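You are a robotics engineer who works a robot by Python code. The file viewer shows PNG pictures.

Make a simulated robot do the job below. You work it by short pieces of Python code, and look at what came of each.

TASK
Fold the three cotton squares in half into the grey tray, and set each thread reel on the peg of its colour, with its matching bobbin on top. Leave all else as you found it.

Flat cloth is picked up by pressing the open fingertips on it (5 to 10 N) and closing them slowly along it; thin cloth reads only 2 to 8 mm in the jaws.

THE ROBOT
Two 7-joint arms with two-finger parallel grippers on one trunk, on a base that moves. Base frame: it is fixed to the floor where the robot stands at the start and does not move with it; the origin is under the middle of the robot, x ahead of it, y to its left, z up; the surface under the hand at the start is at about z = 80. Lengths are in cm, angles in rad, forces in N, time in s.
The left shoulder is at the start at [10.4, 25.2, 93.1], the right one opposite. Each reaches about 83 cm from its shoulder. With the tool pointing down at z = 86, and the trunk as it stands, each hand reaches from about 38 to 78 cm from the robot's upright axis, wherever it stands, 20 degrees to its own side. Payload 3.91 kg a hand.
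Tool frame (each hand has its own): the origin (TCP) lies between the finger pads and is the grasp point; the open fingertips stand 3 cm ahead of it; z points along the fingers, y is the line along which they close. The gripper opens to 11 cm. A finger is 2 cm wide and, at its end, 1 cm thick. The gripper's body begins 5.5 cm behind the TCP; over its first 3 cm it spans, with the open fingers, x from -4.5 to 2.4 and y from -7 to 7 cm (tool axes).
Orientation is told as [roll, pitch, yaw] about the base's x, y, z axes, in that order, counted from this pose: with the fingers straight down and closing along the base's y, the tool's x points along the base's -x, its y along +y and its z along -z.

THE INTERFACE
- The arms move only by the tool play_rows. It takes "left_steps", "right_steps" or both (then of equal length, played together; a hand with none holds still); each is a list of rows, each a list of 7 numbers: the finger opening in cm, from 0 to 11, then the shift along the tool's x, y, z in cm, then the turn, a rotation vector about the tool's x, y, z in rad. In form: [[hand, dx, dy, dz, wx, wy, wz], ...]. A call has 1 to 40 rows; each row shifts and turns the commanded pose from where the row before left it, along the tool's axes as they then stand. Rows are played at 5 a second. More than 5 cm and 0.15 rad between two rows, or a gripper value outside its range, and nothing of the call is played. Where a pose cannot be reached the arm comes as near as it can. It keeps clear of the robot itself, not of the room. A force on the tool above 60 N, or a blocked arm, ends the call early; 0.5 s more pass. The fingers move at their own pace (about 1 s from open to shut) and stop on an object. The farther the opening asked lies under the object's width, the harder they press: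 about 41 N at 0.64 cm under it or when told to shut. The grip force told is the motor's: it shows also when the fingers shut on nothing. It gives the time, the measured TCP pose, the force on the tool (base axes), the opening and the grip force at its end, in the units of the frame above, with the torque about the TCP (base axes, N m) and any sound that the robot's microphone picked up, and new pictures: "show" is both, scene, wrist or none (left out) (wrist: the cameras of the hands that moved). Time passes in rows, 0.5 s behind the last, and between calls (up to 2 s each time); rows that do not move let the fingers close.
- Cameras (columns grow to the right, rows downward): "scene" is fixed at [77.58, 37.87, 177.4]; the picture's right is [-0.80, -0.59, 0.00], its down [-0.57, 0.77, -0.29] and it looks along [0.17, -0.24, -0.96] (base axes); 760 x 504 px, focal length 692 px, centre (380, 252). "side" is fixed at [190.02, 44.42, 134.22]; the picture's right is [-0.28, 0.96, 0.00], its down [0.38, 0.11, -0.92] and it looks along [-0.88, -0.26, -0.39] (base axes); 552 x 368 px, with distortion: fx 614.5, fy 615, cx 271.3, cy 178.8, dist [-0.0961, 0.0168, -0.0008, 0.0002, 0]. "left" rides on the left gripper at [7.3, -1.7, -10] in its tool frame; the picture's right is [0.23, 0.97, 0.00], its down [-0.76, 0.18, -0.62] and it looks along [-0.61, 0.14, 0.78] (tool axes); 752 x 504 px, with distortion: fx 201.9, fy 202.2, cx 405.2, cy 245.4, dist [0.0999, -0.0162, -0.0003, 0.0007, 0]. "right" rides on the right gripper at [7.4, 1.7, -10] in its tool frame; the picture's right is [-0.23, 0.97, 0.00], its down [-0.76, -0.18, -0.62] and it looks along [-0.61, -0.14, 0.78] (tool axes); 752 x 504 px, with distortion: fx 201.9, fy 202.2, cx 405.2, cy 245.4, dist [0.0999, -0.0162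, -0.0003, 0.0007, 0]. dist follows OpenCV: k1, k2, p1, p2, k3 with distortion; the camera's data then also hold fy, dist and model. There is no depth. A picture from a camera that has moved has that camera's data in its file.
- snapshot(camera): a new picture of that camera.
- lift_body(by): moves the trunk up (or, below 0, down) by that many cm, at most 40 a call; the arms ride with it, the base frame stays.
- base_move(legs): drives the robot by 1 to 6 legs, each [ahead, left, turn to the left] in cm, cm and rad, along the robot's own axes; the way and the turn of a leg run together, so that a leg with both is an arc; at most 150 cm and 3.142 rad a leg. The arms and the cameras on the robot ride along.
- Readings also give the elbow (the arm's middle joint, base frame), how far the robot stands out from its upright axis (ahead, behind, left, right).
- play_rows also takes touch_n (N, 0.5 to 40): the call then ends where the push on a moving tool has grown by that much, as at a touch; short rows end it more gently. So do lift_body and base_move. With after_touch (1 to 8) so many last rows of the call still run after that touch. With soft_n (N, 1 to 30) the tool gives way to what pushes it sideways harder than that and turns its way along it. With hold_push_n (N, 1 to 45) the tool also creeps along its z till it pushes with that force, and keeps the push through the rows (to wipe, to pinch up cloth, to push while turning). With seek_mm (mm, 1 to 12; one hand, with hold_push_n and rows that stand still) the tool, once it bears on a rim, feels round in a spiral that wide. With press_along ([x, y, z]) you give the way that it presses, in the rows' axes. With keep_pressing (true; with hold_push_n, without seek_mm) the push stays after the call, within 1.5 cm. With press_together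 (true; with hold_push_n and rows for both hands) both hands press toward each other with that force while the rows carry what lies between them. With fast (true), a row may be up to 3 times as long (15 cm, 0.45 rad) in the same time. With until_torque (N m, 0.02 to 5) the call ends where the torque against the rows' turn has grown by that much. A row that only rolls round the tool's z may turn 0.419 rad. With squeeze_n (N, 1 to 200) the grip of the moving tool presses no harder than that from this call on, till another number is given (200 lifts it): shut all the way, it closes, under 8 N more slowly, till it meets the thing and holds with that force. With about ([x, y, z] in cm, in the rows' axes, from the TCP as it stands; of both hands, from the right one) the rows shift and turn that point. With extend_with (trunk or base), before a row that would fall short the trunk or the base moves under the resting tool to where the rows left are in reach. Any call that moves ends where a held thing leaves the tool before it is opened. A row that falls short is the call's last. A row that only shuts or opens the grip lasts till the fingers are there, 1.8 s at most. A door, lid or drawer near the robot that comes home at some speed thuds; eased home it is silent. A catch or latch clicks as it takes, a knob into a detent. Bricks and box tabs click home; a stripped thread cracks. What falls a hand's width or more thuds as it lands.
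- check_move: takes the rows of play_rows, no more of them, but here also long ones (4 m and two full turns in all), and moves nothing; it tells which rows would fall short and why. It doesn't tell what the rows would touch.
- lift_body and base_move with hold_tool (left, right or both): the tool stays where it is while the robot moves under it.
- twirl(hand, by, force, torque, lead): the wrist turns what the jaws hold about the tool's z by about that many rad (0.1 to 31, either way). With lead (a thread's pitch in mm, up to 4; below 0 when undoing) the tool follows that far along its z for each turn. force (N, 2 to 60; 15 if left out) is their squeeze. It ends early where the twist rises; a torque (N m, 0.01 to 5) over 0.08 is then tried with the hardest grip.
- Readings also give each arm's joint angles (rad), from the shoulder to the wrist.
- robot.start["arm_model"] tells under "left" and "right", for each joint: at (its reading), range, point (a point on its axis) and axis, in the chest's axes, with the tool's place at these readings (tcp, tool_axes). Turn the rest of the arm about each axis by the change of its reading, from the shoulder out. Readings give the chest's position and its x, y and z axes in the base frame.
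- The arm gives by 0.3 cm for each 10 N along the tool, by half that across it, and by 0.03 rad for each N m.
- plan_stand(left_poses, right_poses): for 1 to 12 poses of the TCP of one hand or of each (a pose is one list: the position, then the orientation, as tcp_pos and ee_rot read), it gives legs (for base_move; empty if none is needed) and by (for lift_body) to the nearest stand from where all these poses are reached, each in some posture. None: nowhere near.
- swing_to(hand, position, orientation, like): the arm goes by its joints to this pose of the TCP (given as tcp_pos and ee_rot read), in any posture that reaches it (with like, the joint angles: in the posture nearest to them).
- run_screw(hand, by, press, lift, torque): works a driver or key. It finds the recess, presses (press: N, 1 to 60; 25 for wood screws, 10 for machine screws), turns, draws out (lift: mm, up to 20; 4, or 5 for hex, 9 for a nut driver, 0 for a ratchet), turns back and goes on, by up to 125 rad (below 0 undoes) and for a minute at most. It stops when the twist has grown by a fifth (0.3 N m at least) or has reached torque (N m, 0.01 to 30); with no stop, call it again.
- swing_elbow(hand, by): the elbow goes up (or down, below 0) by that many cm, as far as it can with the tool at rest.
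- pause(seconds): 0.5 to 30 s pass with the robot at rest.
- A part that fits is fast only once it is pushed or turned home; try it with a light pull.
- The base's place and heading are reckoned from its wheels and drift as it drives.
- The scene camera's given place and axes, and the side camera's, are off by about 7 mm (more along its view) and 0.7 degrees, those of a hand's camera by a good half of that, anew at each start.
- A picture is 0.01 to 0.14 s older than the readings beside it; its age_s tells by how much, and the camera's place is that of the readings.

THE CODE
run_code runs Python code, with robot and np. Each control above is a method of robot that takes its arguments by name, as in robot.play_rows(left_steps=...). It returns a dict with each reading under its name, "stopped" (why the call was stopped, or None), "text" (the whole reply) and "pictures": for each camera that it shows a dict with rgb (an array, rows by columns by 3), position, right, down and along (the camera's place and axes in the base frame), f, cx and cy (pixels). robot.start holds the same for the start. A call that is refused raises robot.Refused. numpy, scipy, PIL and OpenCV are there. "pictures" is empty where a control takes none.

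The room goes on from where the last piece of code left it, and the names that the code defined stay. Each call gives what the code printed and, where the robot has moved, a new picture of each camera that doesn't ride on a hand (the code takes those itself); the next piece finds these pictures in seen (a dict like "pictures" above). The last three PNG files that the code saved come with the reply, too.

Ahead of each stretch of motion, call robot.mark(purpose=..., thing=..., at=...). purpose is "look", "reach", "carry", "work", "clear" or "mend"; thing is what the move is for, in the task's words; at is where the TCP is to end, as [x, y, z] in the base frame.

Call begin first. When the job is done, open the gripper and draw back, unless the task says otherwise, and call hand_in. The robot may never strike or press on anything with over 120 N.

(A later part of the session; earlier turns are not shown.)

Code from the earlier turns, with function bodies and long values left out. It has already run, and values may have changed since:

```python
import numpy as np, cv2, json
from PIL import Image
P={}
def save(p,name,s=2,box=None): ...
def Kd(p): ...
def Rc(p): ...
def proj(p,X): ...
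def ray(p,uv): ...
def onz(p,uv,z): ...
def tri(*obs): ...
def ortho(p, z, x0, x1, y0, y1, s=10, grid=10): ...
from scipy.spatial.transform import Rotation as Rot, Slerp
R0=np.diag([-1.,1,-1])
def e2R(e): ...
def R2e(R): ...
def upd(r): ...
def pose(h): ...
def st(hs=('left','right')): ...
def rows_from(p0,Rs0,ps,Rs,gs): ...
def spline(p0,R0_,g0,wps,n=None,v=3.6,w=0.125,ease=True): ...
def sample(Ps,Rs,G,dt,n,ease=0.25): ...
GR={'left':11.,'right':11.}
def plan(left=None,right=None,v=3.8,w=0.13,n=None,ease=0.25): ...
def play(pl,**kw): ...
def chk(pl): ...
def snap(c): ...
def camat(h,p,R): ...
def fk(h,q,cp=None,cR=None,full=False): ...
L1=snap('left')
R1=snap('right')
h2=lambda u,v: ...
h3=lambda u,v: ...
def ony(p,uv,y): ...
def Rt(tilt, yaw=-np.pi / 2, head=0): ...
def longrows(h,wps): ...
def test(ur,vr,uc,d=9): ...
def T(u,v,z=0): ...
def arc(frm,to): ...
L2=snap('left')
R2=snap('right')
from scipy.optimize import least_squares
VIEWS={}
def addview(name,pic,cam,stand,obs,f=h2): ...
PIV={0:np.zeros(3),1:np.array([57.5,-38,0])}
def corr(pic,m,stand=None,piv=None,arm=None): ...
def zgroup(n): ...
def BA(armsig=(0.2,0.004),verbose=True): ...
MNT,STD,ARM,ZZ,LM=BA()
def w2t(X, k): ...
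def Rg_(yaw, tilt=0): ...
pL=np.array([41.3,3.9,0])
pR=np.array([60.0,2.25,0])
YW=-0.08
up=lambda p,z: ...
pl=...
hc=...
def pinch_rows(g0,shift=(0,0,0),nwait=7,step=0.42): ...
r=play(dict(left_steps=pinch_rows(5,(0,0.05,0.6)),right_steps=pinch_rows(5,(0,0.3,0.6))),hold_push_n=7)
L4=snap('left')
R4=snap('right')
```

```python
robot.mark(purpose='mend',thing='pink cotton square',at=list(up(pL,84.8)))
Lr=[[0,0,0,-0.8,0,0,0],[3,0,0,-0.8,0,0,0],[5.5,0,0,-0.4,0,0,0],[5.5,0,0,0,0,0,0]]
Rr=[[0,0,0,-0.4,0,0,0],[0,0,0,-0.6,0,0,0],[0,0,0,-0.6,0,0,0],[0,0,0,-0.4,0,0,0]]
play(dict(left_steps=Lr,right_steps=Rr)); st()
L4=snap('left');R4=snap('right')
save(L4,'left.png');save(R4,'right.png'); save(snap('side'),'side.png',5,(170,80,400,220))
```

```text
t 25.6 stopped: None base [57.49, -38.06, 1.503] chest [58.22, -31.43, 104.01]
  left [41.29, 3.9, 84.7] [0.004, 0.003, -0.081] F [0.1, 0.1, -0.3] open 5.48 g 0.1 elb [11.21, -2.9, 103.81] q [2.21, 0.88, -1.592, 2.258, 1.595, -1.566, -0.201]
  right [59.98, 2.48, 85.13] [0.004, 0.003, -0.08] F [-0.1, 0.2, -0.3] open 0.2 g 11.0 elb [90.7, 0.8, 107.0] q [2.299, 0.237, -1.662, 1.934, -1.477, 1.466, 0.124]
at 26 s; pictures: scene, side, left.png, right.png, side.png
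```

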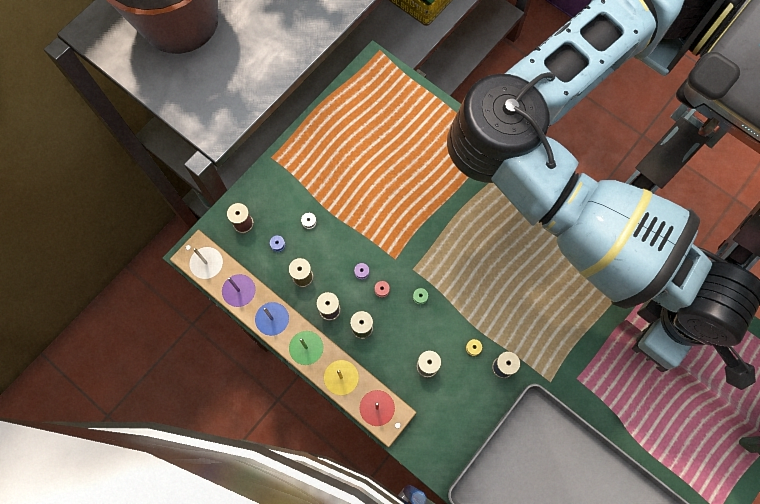

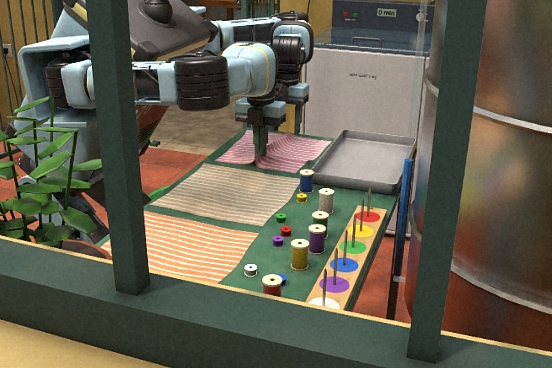

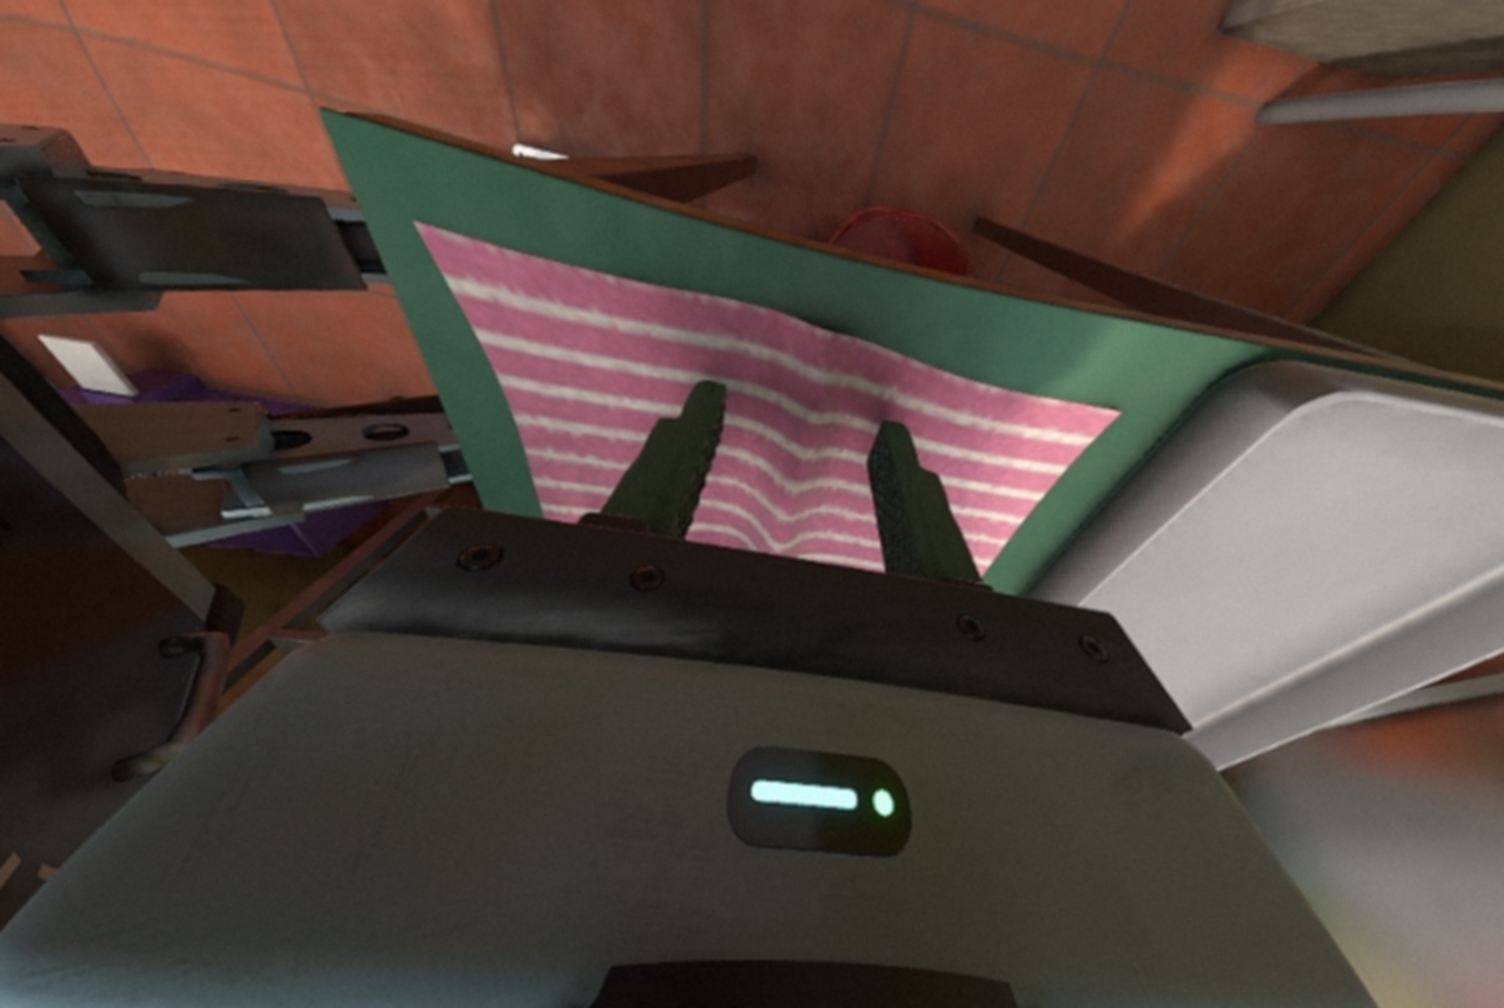

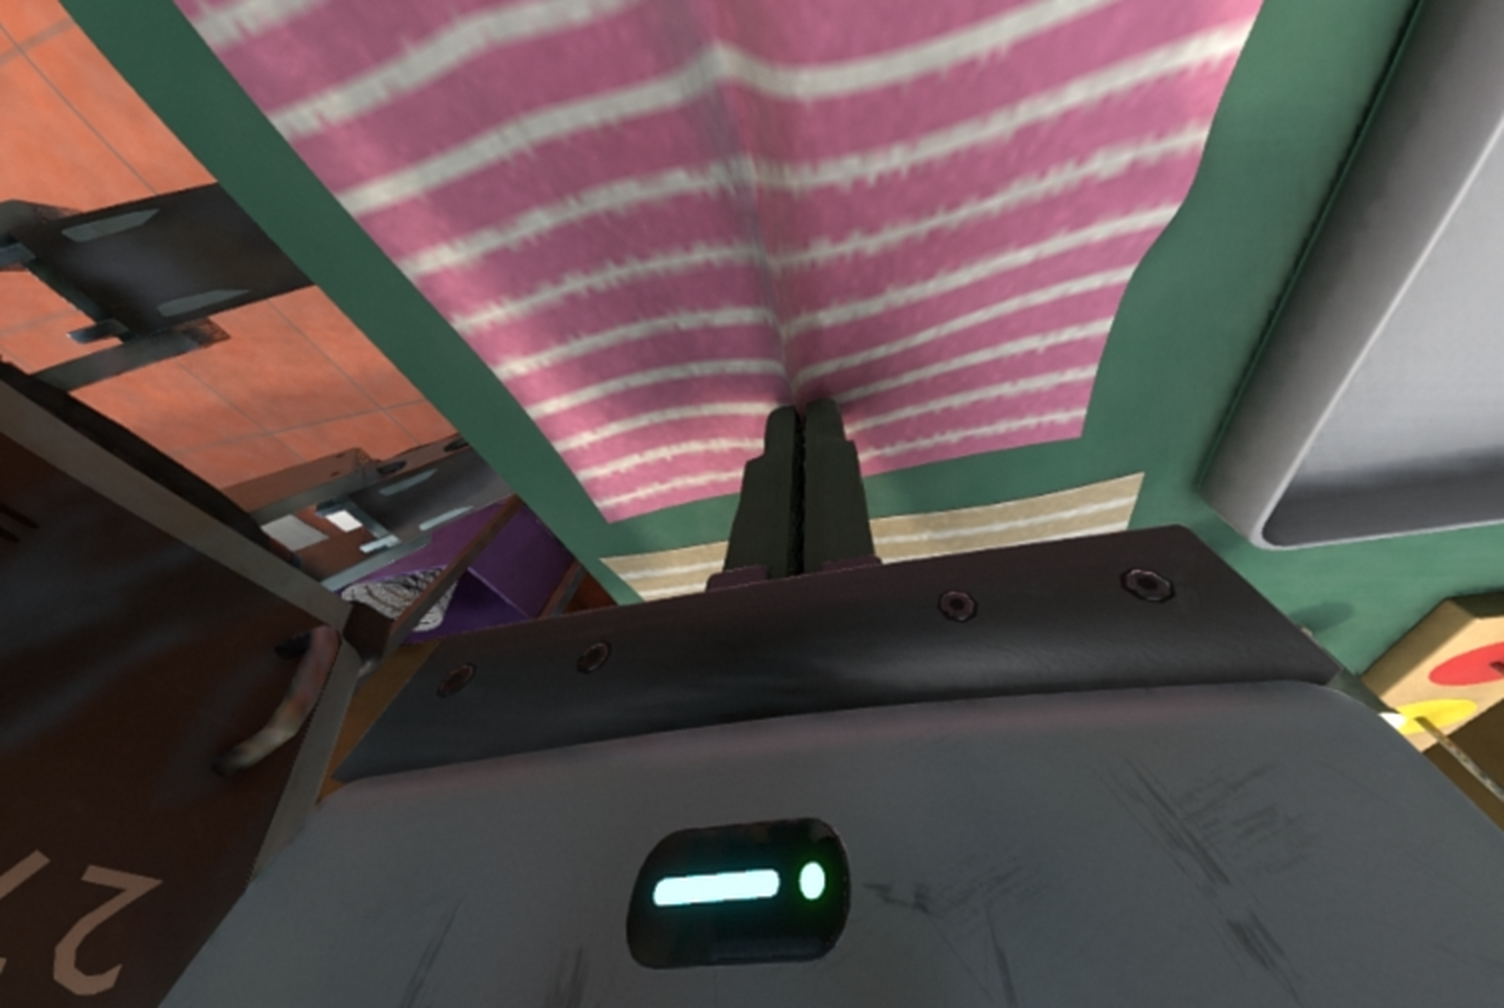

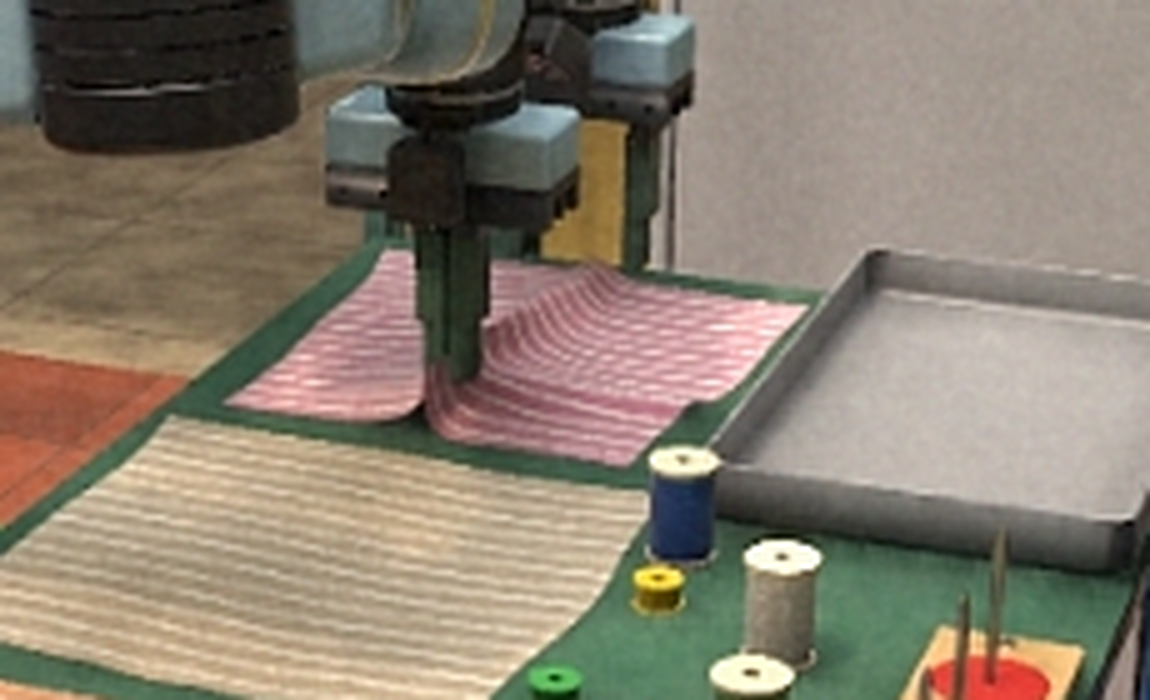

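```python
c=hc(L4,'left'); a=onz(c,h2(414,222),79.95); b=onz(c,h2(1120,412),79.95); print(a,b,(a+b)/2)
print(onz(c,h2(725,384),81.7),onz(c,h2(882,421),81.7))
m=(a+b)/2; dy=float(np.clip(m[1]-0.15-pose('left')[0][1],-0.6,0.6)); print(dy)
robot.mark(purpose='work',thing='pink cotton square',at=list(up(pL,83)))
r=play(dict(left_steps=pinch_rows(5.5,(0,dy,1.2),nwait=5)),hold_push_n=8); st()
L4=snap('left');R4=snap('right')
save(L4,'left.png'); save(snap('side'),'side.png',5,(170,80,400,220))
```

```text
[37.68638783 -8.69893968 79.95      ] [40.30404635 16.05941511 79.95      ] [38.99521709  3.68023772 79.95      ]
[40.40133678  0.58713395 81.7       ] [41.00705924  6.38530361 81.7       ]
-0.36976228245959764
t 34.7 stopped: None base [57.48, -38.06, 1.503] chest [58.24, -31.45, 104.02]
  left [41.27, 3.71, 82.9] [0.005, 0.0, -0.078] F [-0.3, 1.9, 10.4] open 0.2 g 10.1 elb [11.13, -2.9, 102.71] q [2.164, 0.885, -1.604, 2.265, 1.543, -1.545, -0.195]
  right [60.0, 2.45, 85.12] [0.002, 0.003, -0.08] F [-0.1, 0.1, -0.3] open 0.2 g 10.9 elb [90.69, 0.8, 106.89] q [2.297, 0.237, -1.663, 1.934, -1.475, 1.466, 0.124]
at 35 s; pictures: scene, side, left.png, side.png
```

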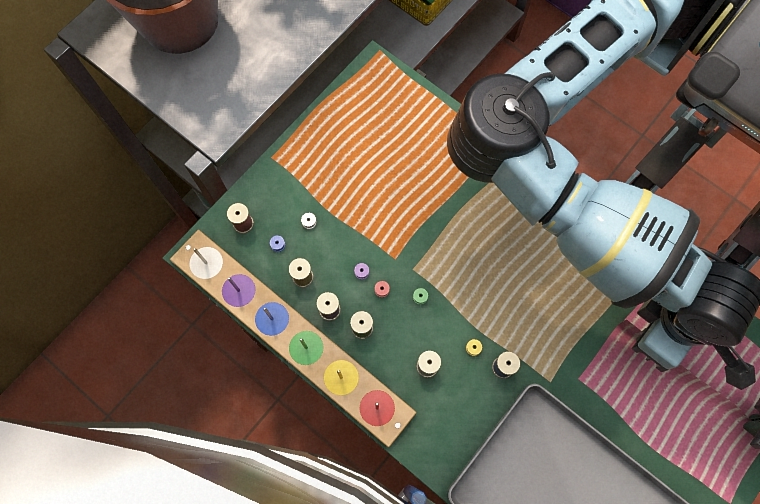

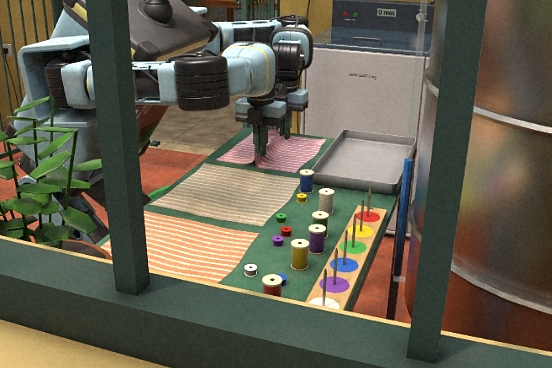

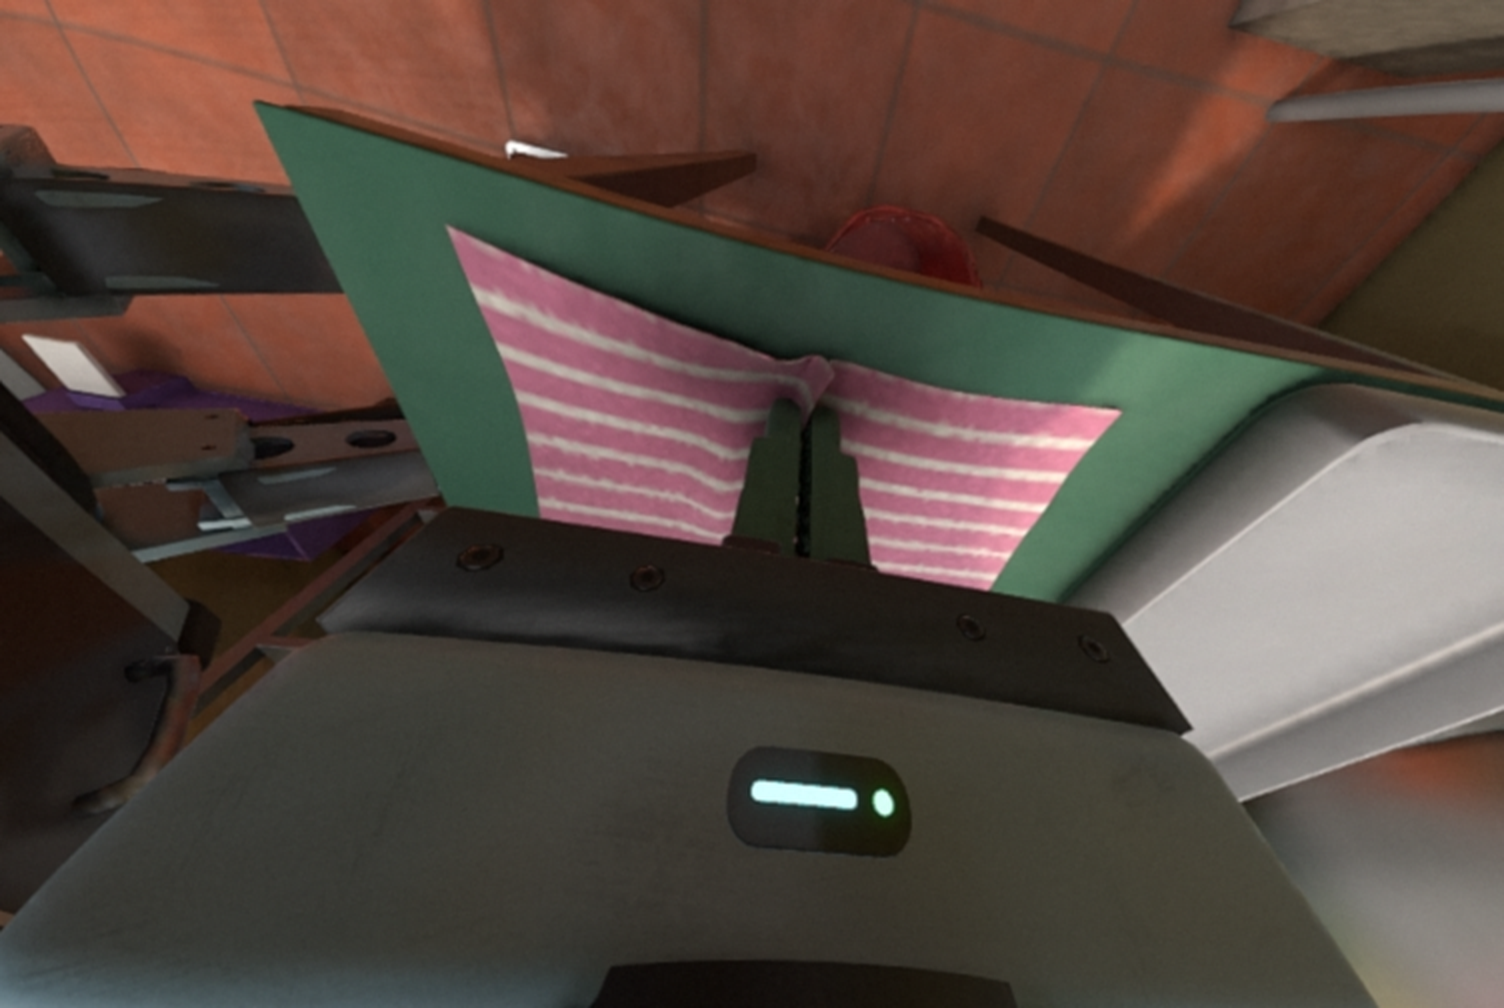

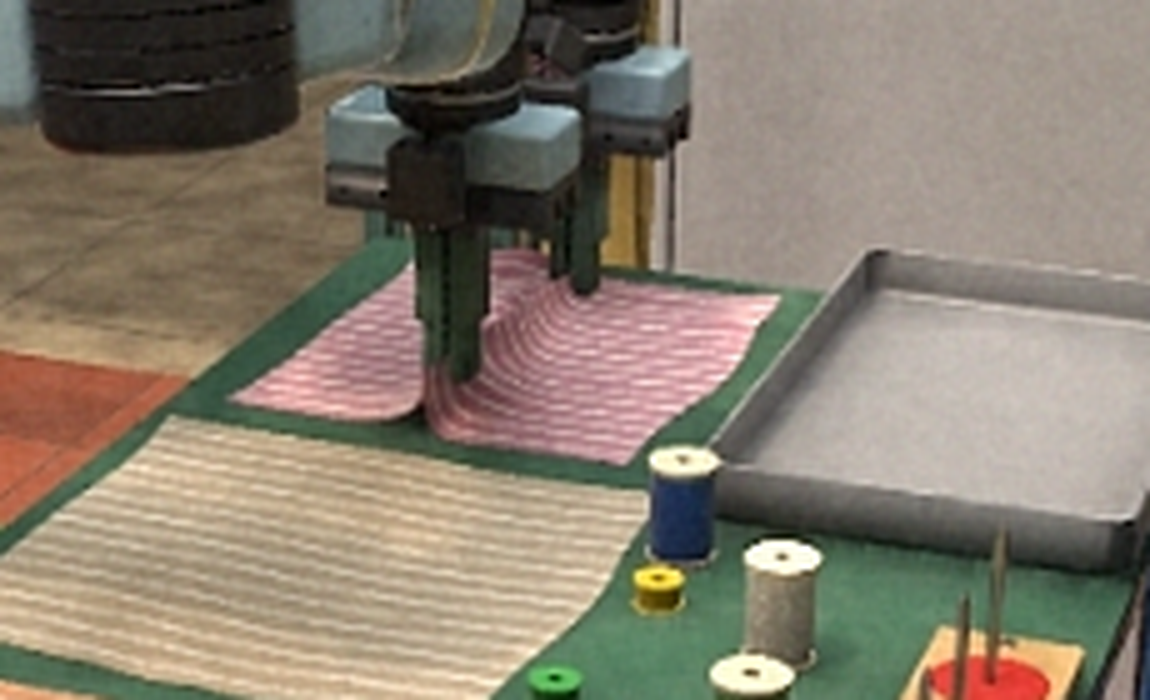

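```python
def told(pic,k,a=None):  # picture with the fitted mount
    return corr(pic,MNT[pic['hand']]) 
cL2=corr(L2,MNT['left'],arm=ARM['L2']); cR2=corr(R2,MNT['right'],arm=ARM['R2'])
Image.fromarray(ortho(cL2,83.2,32,78,12,44,s=25,grid=2)).save('o1.png')
DZ={'left':-0.3,'right':0.2}
def both(c,yaw,tilt,g,half):
    """c: mid point between the fingertips of the two hands"""
    R=Rg_(yaw,tilt); u=np.array([np.cos(yaw),np.sin(yaw),0]); o={}
    for h,s in(('left',-1),('right',1)): o[h]=(np.array(c,float)+s*half*u-3*R[:,2]+[0,0,DZ[h]],R,g)
    return o
def plan2(wps,**kw): return plan(left=[w['left'] for w in wps],right=[w['right'] for w in wps],**kw)
a,b=pose('left')[0],pose('right')[0]; HALF=np.linalg.norm((b-a)[:2])/2; mid=(a+b)/2; print(HALF,mid)
pl=plan2([both([mid[0],mid[1],85],-0.07,0,0,HALF),both([mid[0]+0.2,mid[1]+0.5,92],-0.07,0,0,HALF),both([52,12,97],-0.06,0.05,0,HALF)],v=2.0)
r=chk(pl)
if 'every row' in r['text']:
    robot.mark(purpose='carry',thing='pink cotton square',at=[61,12,100])
    play(pl); st()
    L5=snap('left');R5=snap('right')
    save(np.hstack([L5['rgb'],R5['rgb']]),'hands.png',1.2); save(snap('side'),'side.png',5,(190,50,420,220))
```

```text
9.386166682943575 [50.635  3.08  84.01 ]
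13 rows: every row is in reach
t 37.8 stopped: None base [57.49, -38.06, 1.503] chest [58.22, -31.5, 104.22]
  left [42.6, 12.28, 99.32] [0.047, 0.0, -0.064] F [-0.2, -0.4, 0.0] open 0.2 g 9.9 elb [15.3, -0.8, 110.37] q [2.424, 0.724, -1.436, 1.854, 1.805, -1.787, -0.398]
  right [61.35, 11.36, 100.2] [0.045, -0.005, -0.063] F [0.1, 0.0, -0.5] open 0.2 g 11.6 elb [89.5, -0.61, 113.81] q [2.489, 0.202, -1.499, 1.532, -1.304, 1.71, -0.222]
at 38 s; pictures: scene, side, o1.png, hands.png, side.png
```

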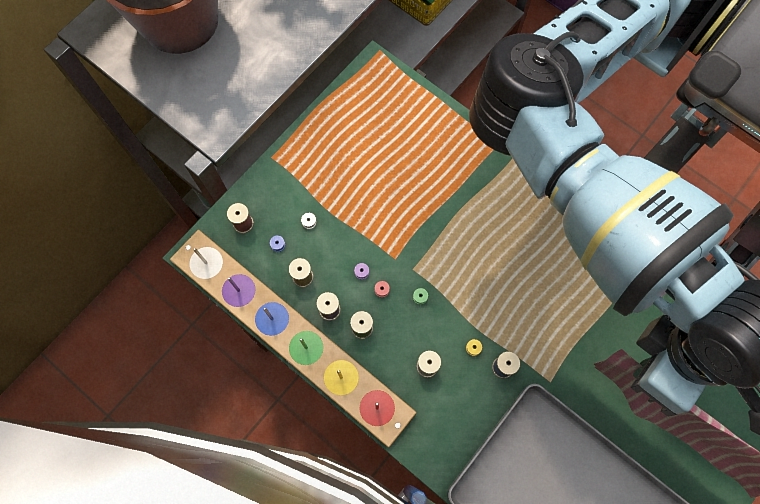

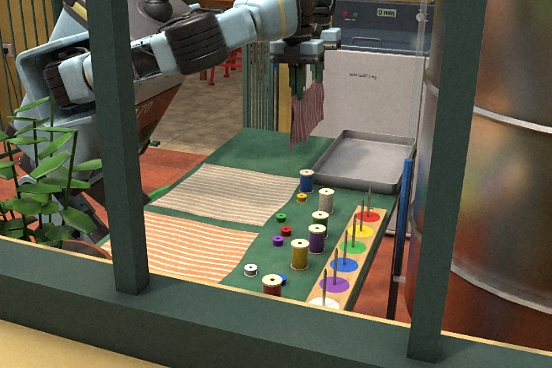

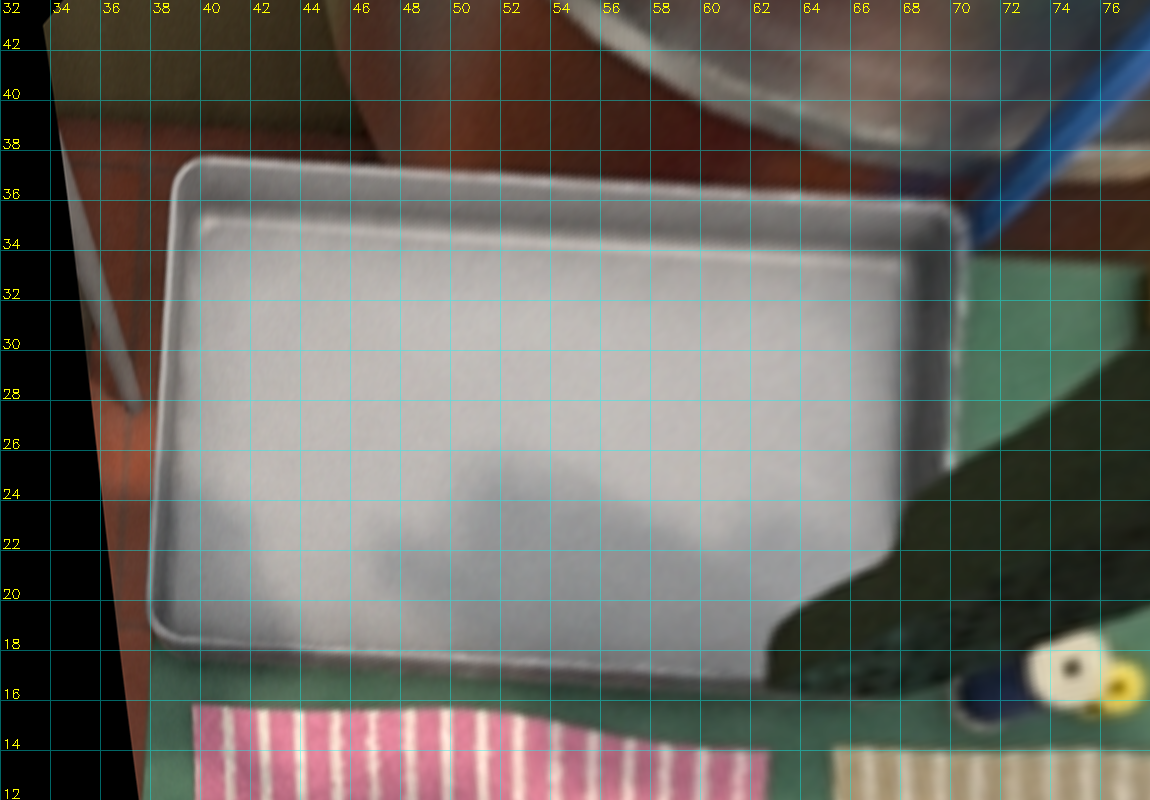

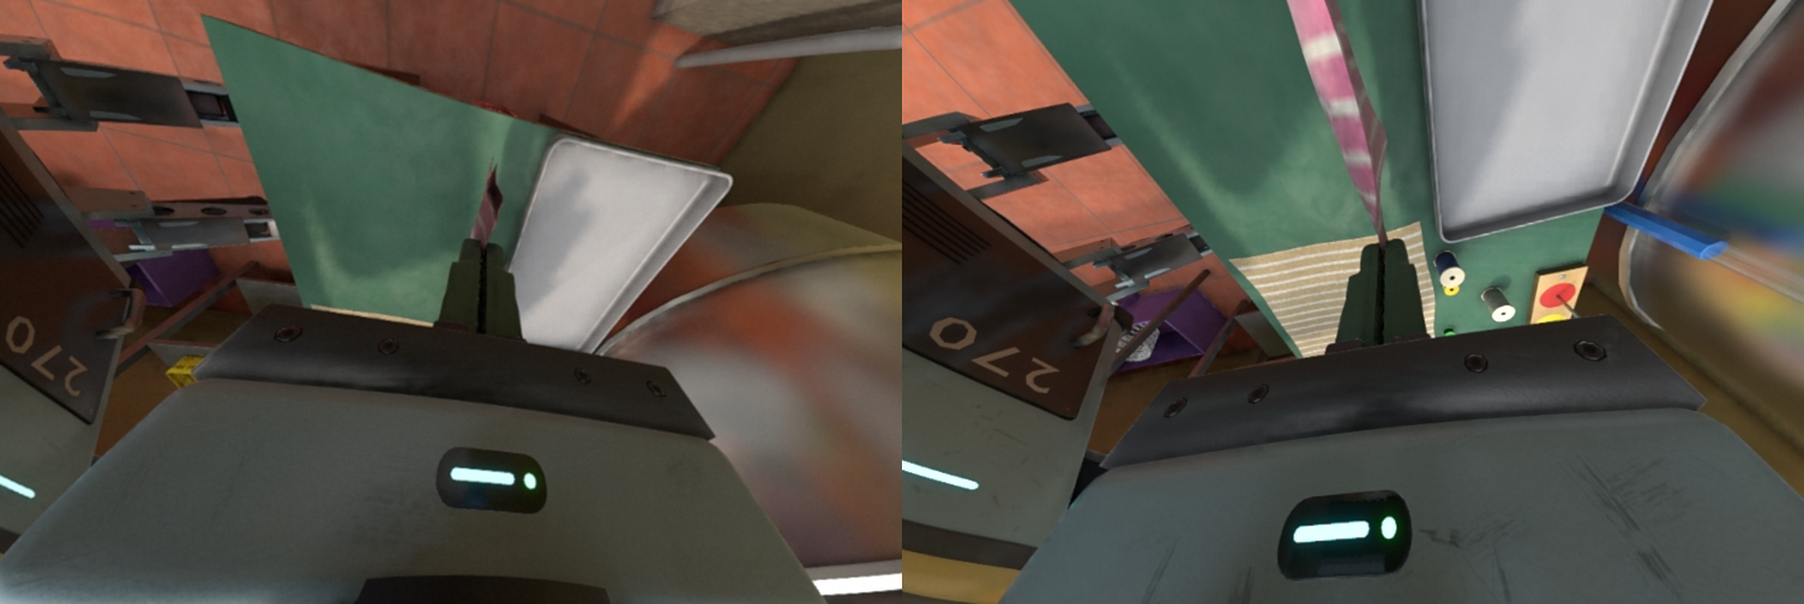

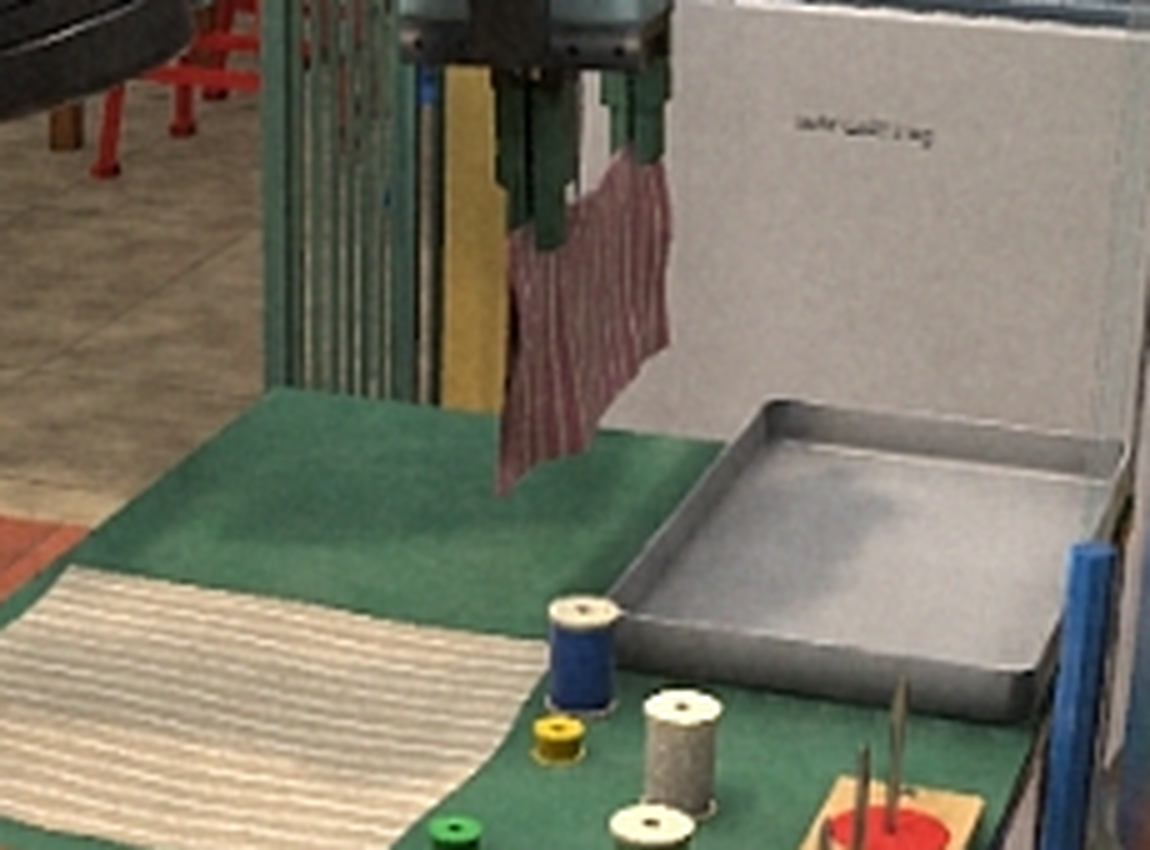

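```python
TC=np.array([54.2,27.1,0]); TA=-0.06
def TR(v,z,u=0): return TC+u*np.array([np.cos(TA),np.sin(TA),0])+v*np.array([-np.sin(TA),np.cos(TA),0])+[0,0,z]
pl1=plan2([both(TR(-3,96.5),TA,0.2,0,HALF),both(TR(4,95),TA,0.33,0,HALF),both(TR(6,92),TA,0.4,0,HALF)],v=2.2,ease=0.35)
r=chk(pl1)
if 'every row' in r['text']:
    robot.mark(purpose='carry',thing='pink cotton square',at=list(both(TR(-3.6,81.9),TA,0.6,0,HALF)['right'][0]))
    play(pl1); st()
    pl2=plan2([both(TR(4.5,89.3),TA,0.45,0,HALF),both(TR(0,85.3),TA,0.55,0,HALF),both(TR(-3.6,81.9),TA,0.6,0,HALF)],v=1.2)
    r=chk(pl2)
    s1=snap('side')
    if 'every row' in r['text']:
        play(pl2); st()
    L5=snap('left');R5=snap('right')
    save(L5,'left.png');save(R5,'right.png'); save(np.hstack([s1['rgb'][70:220,260:440],snap('side')['rgb'][70:220,260:440]]),'side.png',5)
```

```text
12 rows: every row is in reach
t 41.1 stopped: None base [57.48, -38.06, 1.503] chest [58.23, -31.44, 104.09]
  left [45.17, 32.49, 94.48] [0.403, 0.0, -0.057] F [0.1, 0.0, 0.1] open 0.2 g 10.8 elb [23.11, 3.49, 107.6] q [2.313, 0.468, -1.538, 1.274, 1.372, -1.429, -0.742]
  right [63.72, 31.41, 95.01] [0.403, 0.0, -0.059] F [0.0, -0.4, -0.2] open 0.2 g 11.2 elb [83.9, 1.21, 109.49] q [2.37, 0.031, -1.634, 0.93, -1.688, 1.393, -0.667]
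15 rows: every row is in reach
t 44.5 stopped: None base [57.48, -38.06, 1.503] chest [58.22, -31.5, 104.16]
  left [44.49, 22.37, 84.11] [0.59, 0.002, -0.065] F [0.1, 0.0, 0.2] open 0.2 g 10.8 elb [15.39, 0.19, 102.69] q [2.162, 0.724, -1.663, 1.934, 0.962, -1.306, -0.25]
  right [63.29, 21.26, 84.62] [0.599, 0.002, -0.059] F [0.0, -0.2, 0.0] open 0.2 g 11.1 elb [91.1, 0.71, 106.91] q [2.306, 0.248, -1.822, 1.684, -2.073, 1.281, -0.012]
at 45 s; pictures: scene, side, left.png, right.png, side.png
```

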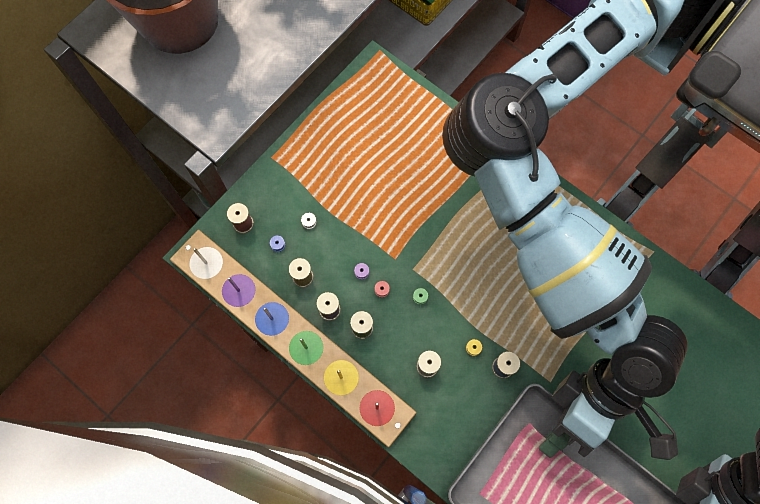

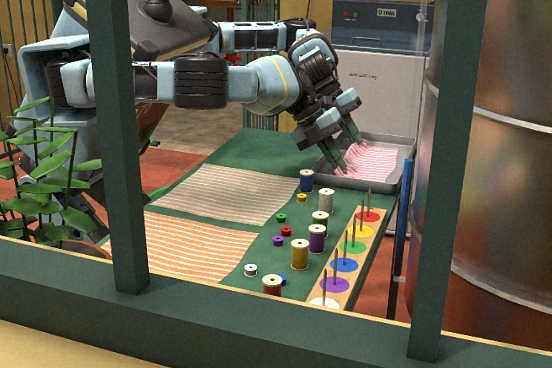

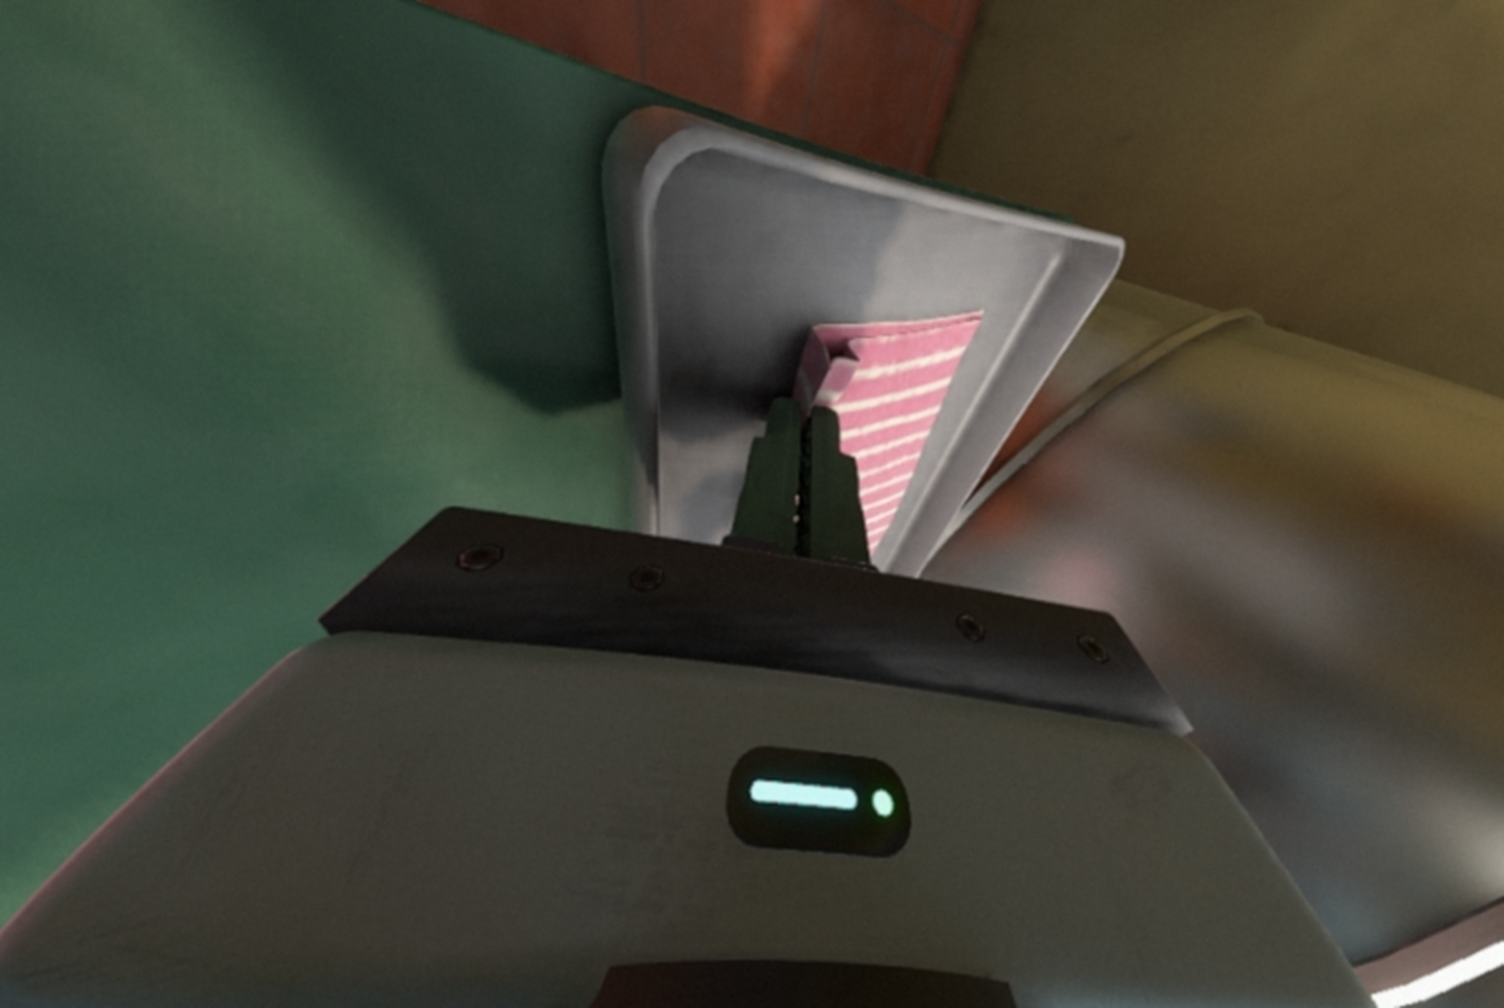

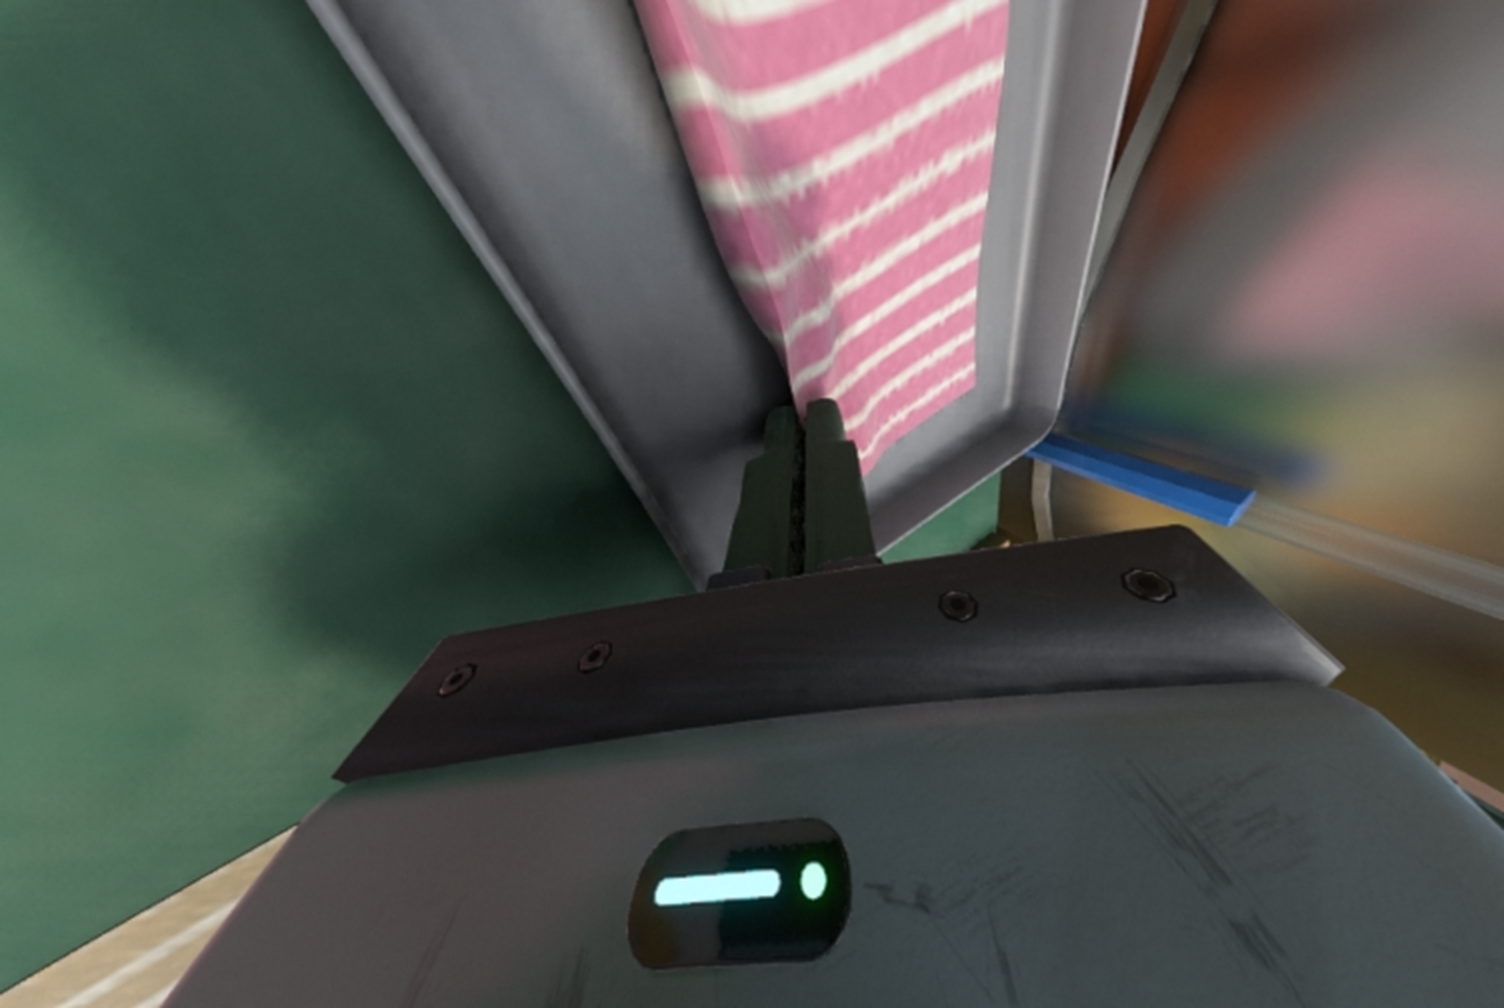

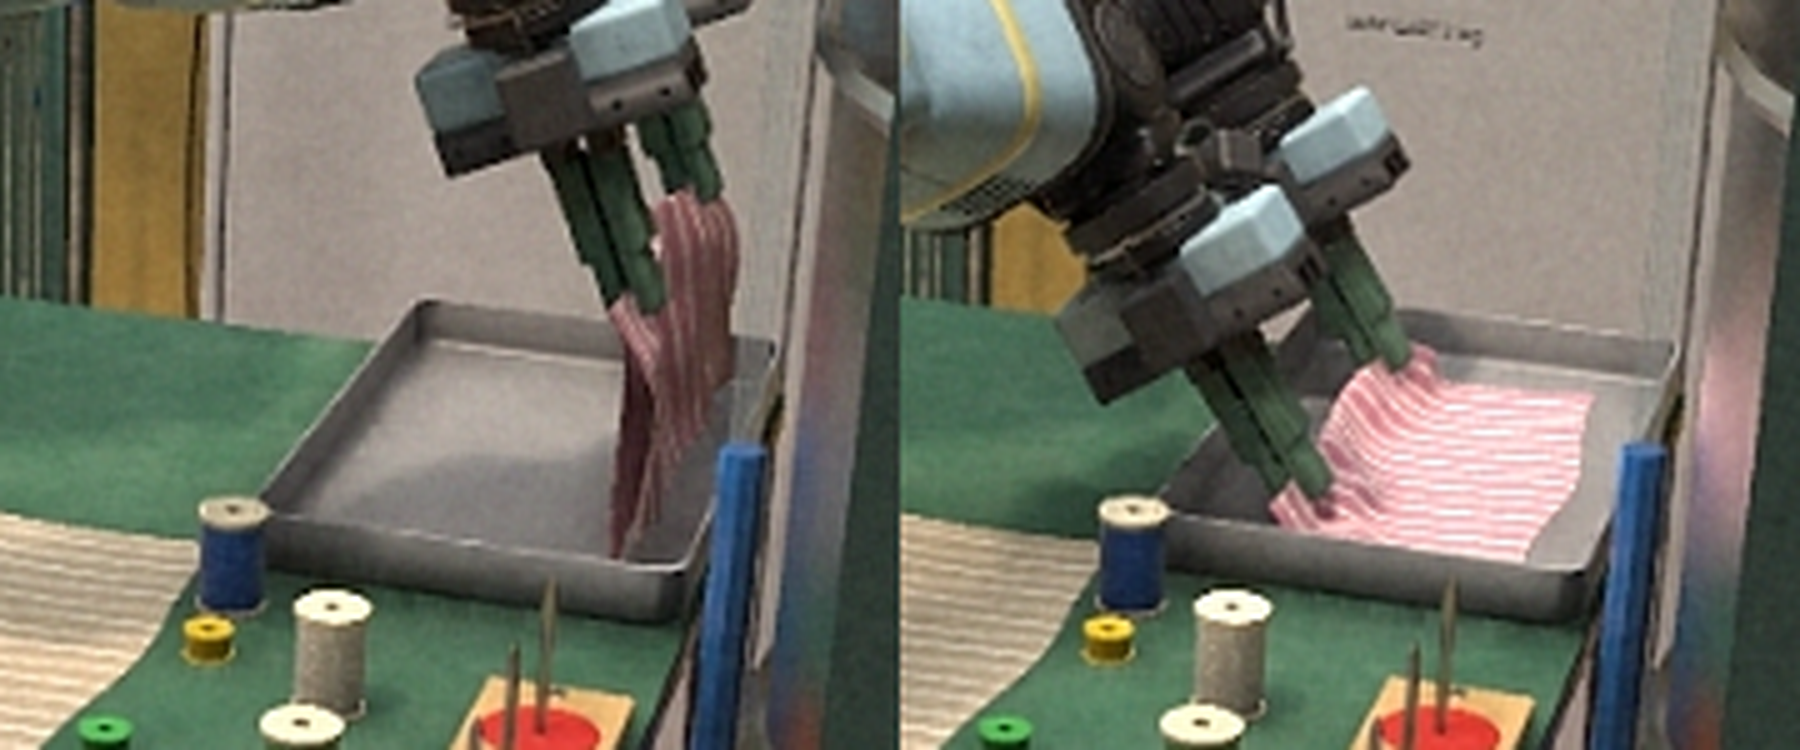

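```python
def release_wps(v0,z0,u=0):
    return [both(TR(v0-0.3,z0,u),TA,0.6,0,HALF),both(TR(v0-0.5,z0+0.1,u),TA,0.6,1.8,HALF),both(TR(v0-1.3,z0+0.8,u),TA,0.6,2.0,HALF),both(TR(v0-3.6,z0+3.8,u),TA,0.55,2.2,HALF),both(TR(v0-6.5,z0+9,u+1.5),TA,0.3,4,HALF)]
def direct(wps,counts):
    out={}
    for h in wps[0]:
        p,R=pose(h);g=GR[h];ps=[];Rs=[];gs=[];p0,Q0=p,R
        for w,n in zip(wps,counts):
            sl=Slerp([0,1],Rot.from_matrix([R,w[h][1]]))
            for i in range(1,n+1):
                t=i/n; ps.append(p+(w[h][0]-p)*t); Rs.append(sl(t).as_matrix()); gs.append(g+(w[h][2]-g)*t)
            p,R,g=w[h]
        out[h+'_steps']=rows_from(p0,Q0,ps,Rs,gs)
    return out
w=release_wps(-3.6,81.9)
pl=direct(w,[1,3,2,3,3]); r=chk(pl)
if 'every row' in r['text']:
    robot.mark(purpose='clear',thing='pink cotton square',at=list(w[-1]['right'][0]))
    play(pl); st()
    L6=snap('left');R6=snap('right')
    save(L6,'left.png');save(R6,'right.png'); save(snap('side'),'side.png',6,(260,100,440,220))
```

```text
12 rows: every row is in reach
t 47.5 stopped: None base [57.48, -38.06, 1.503] chest [58.21, -31.49, 104.15]
  left [45.65, 16.52, 93.45] [0.311, -0.002, -0.061] F [0.2, -0.3, 0.1] open 3.98 g 0.1 elb [16.41, 0.4, 107.99] q [2.342, 0.688, -1.529, 1.929, 1.459, -1.569, -0.321]
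  right [64.4, 15.39, 93.99] [0.297, 0.002, -0.056] F [-0.2, -0.1, -0.1] open 4.0 g 0.0 elb [93.1, -0.9, 111.89] q [2.445, 0.312, -1.639, 1.705, -1.595, 1.494, -0.19]
at 48 s; pictures: scene, side, left.png, right.png, side.png
```

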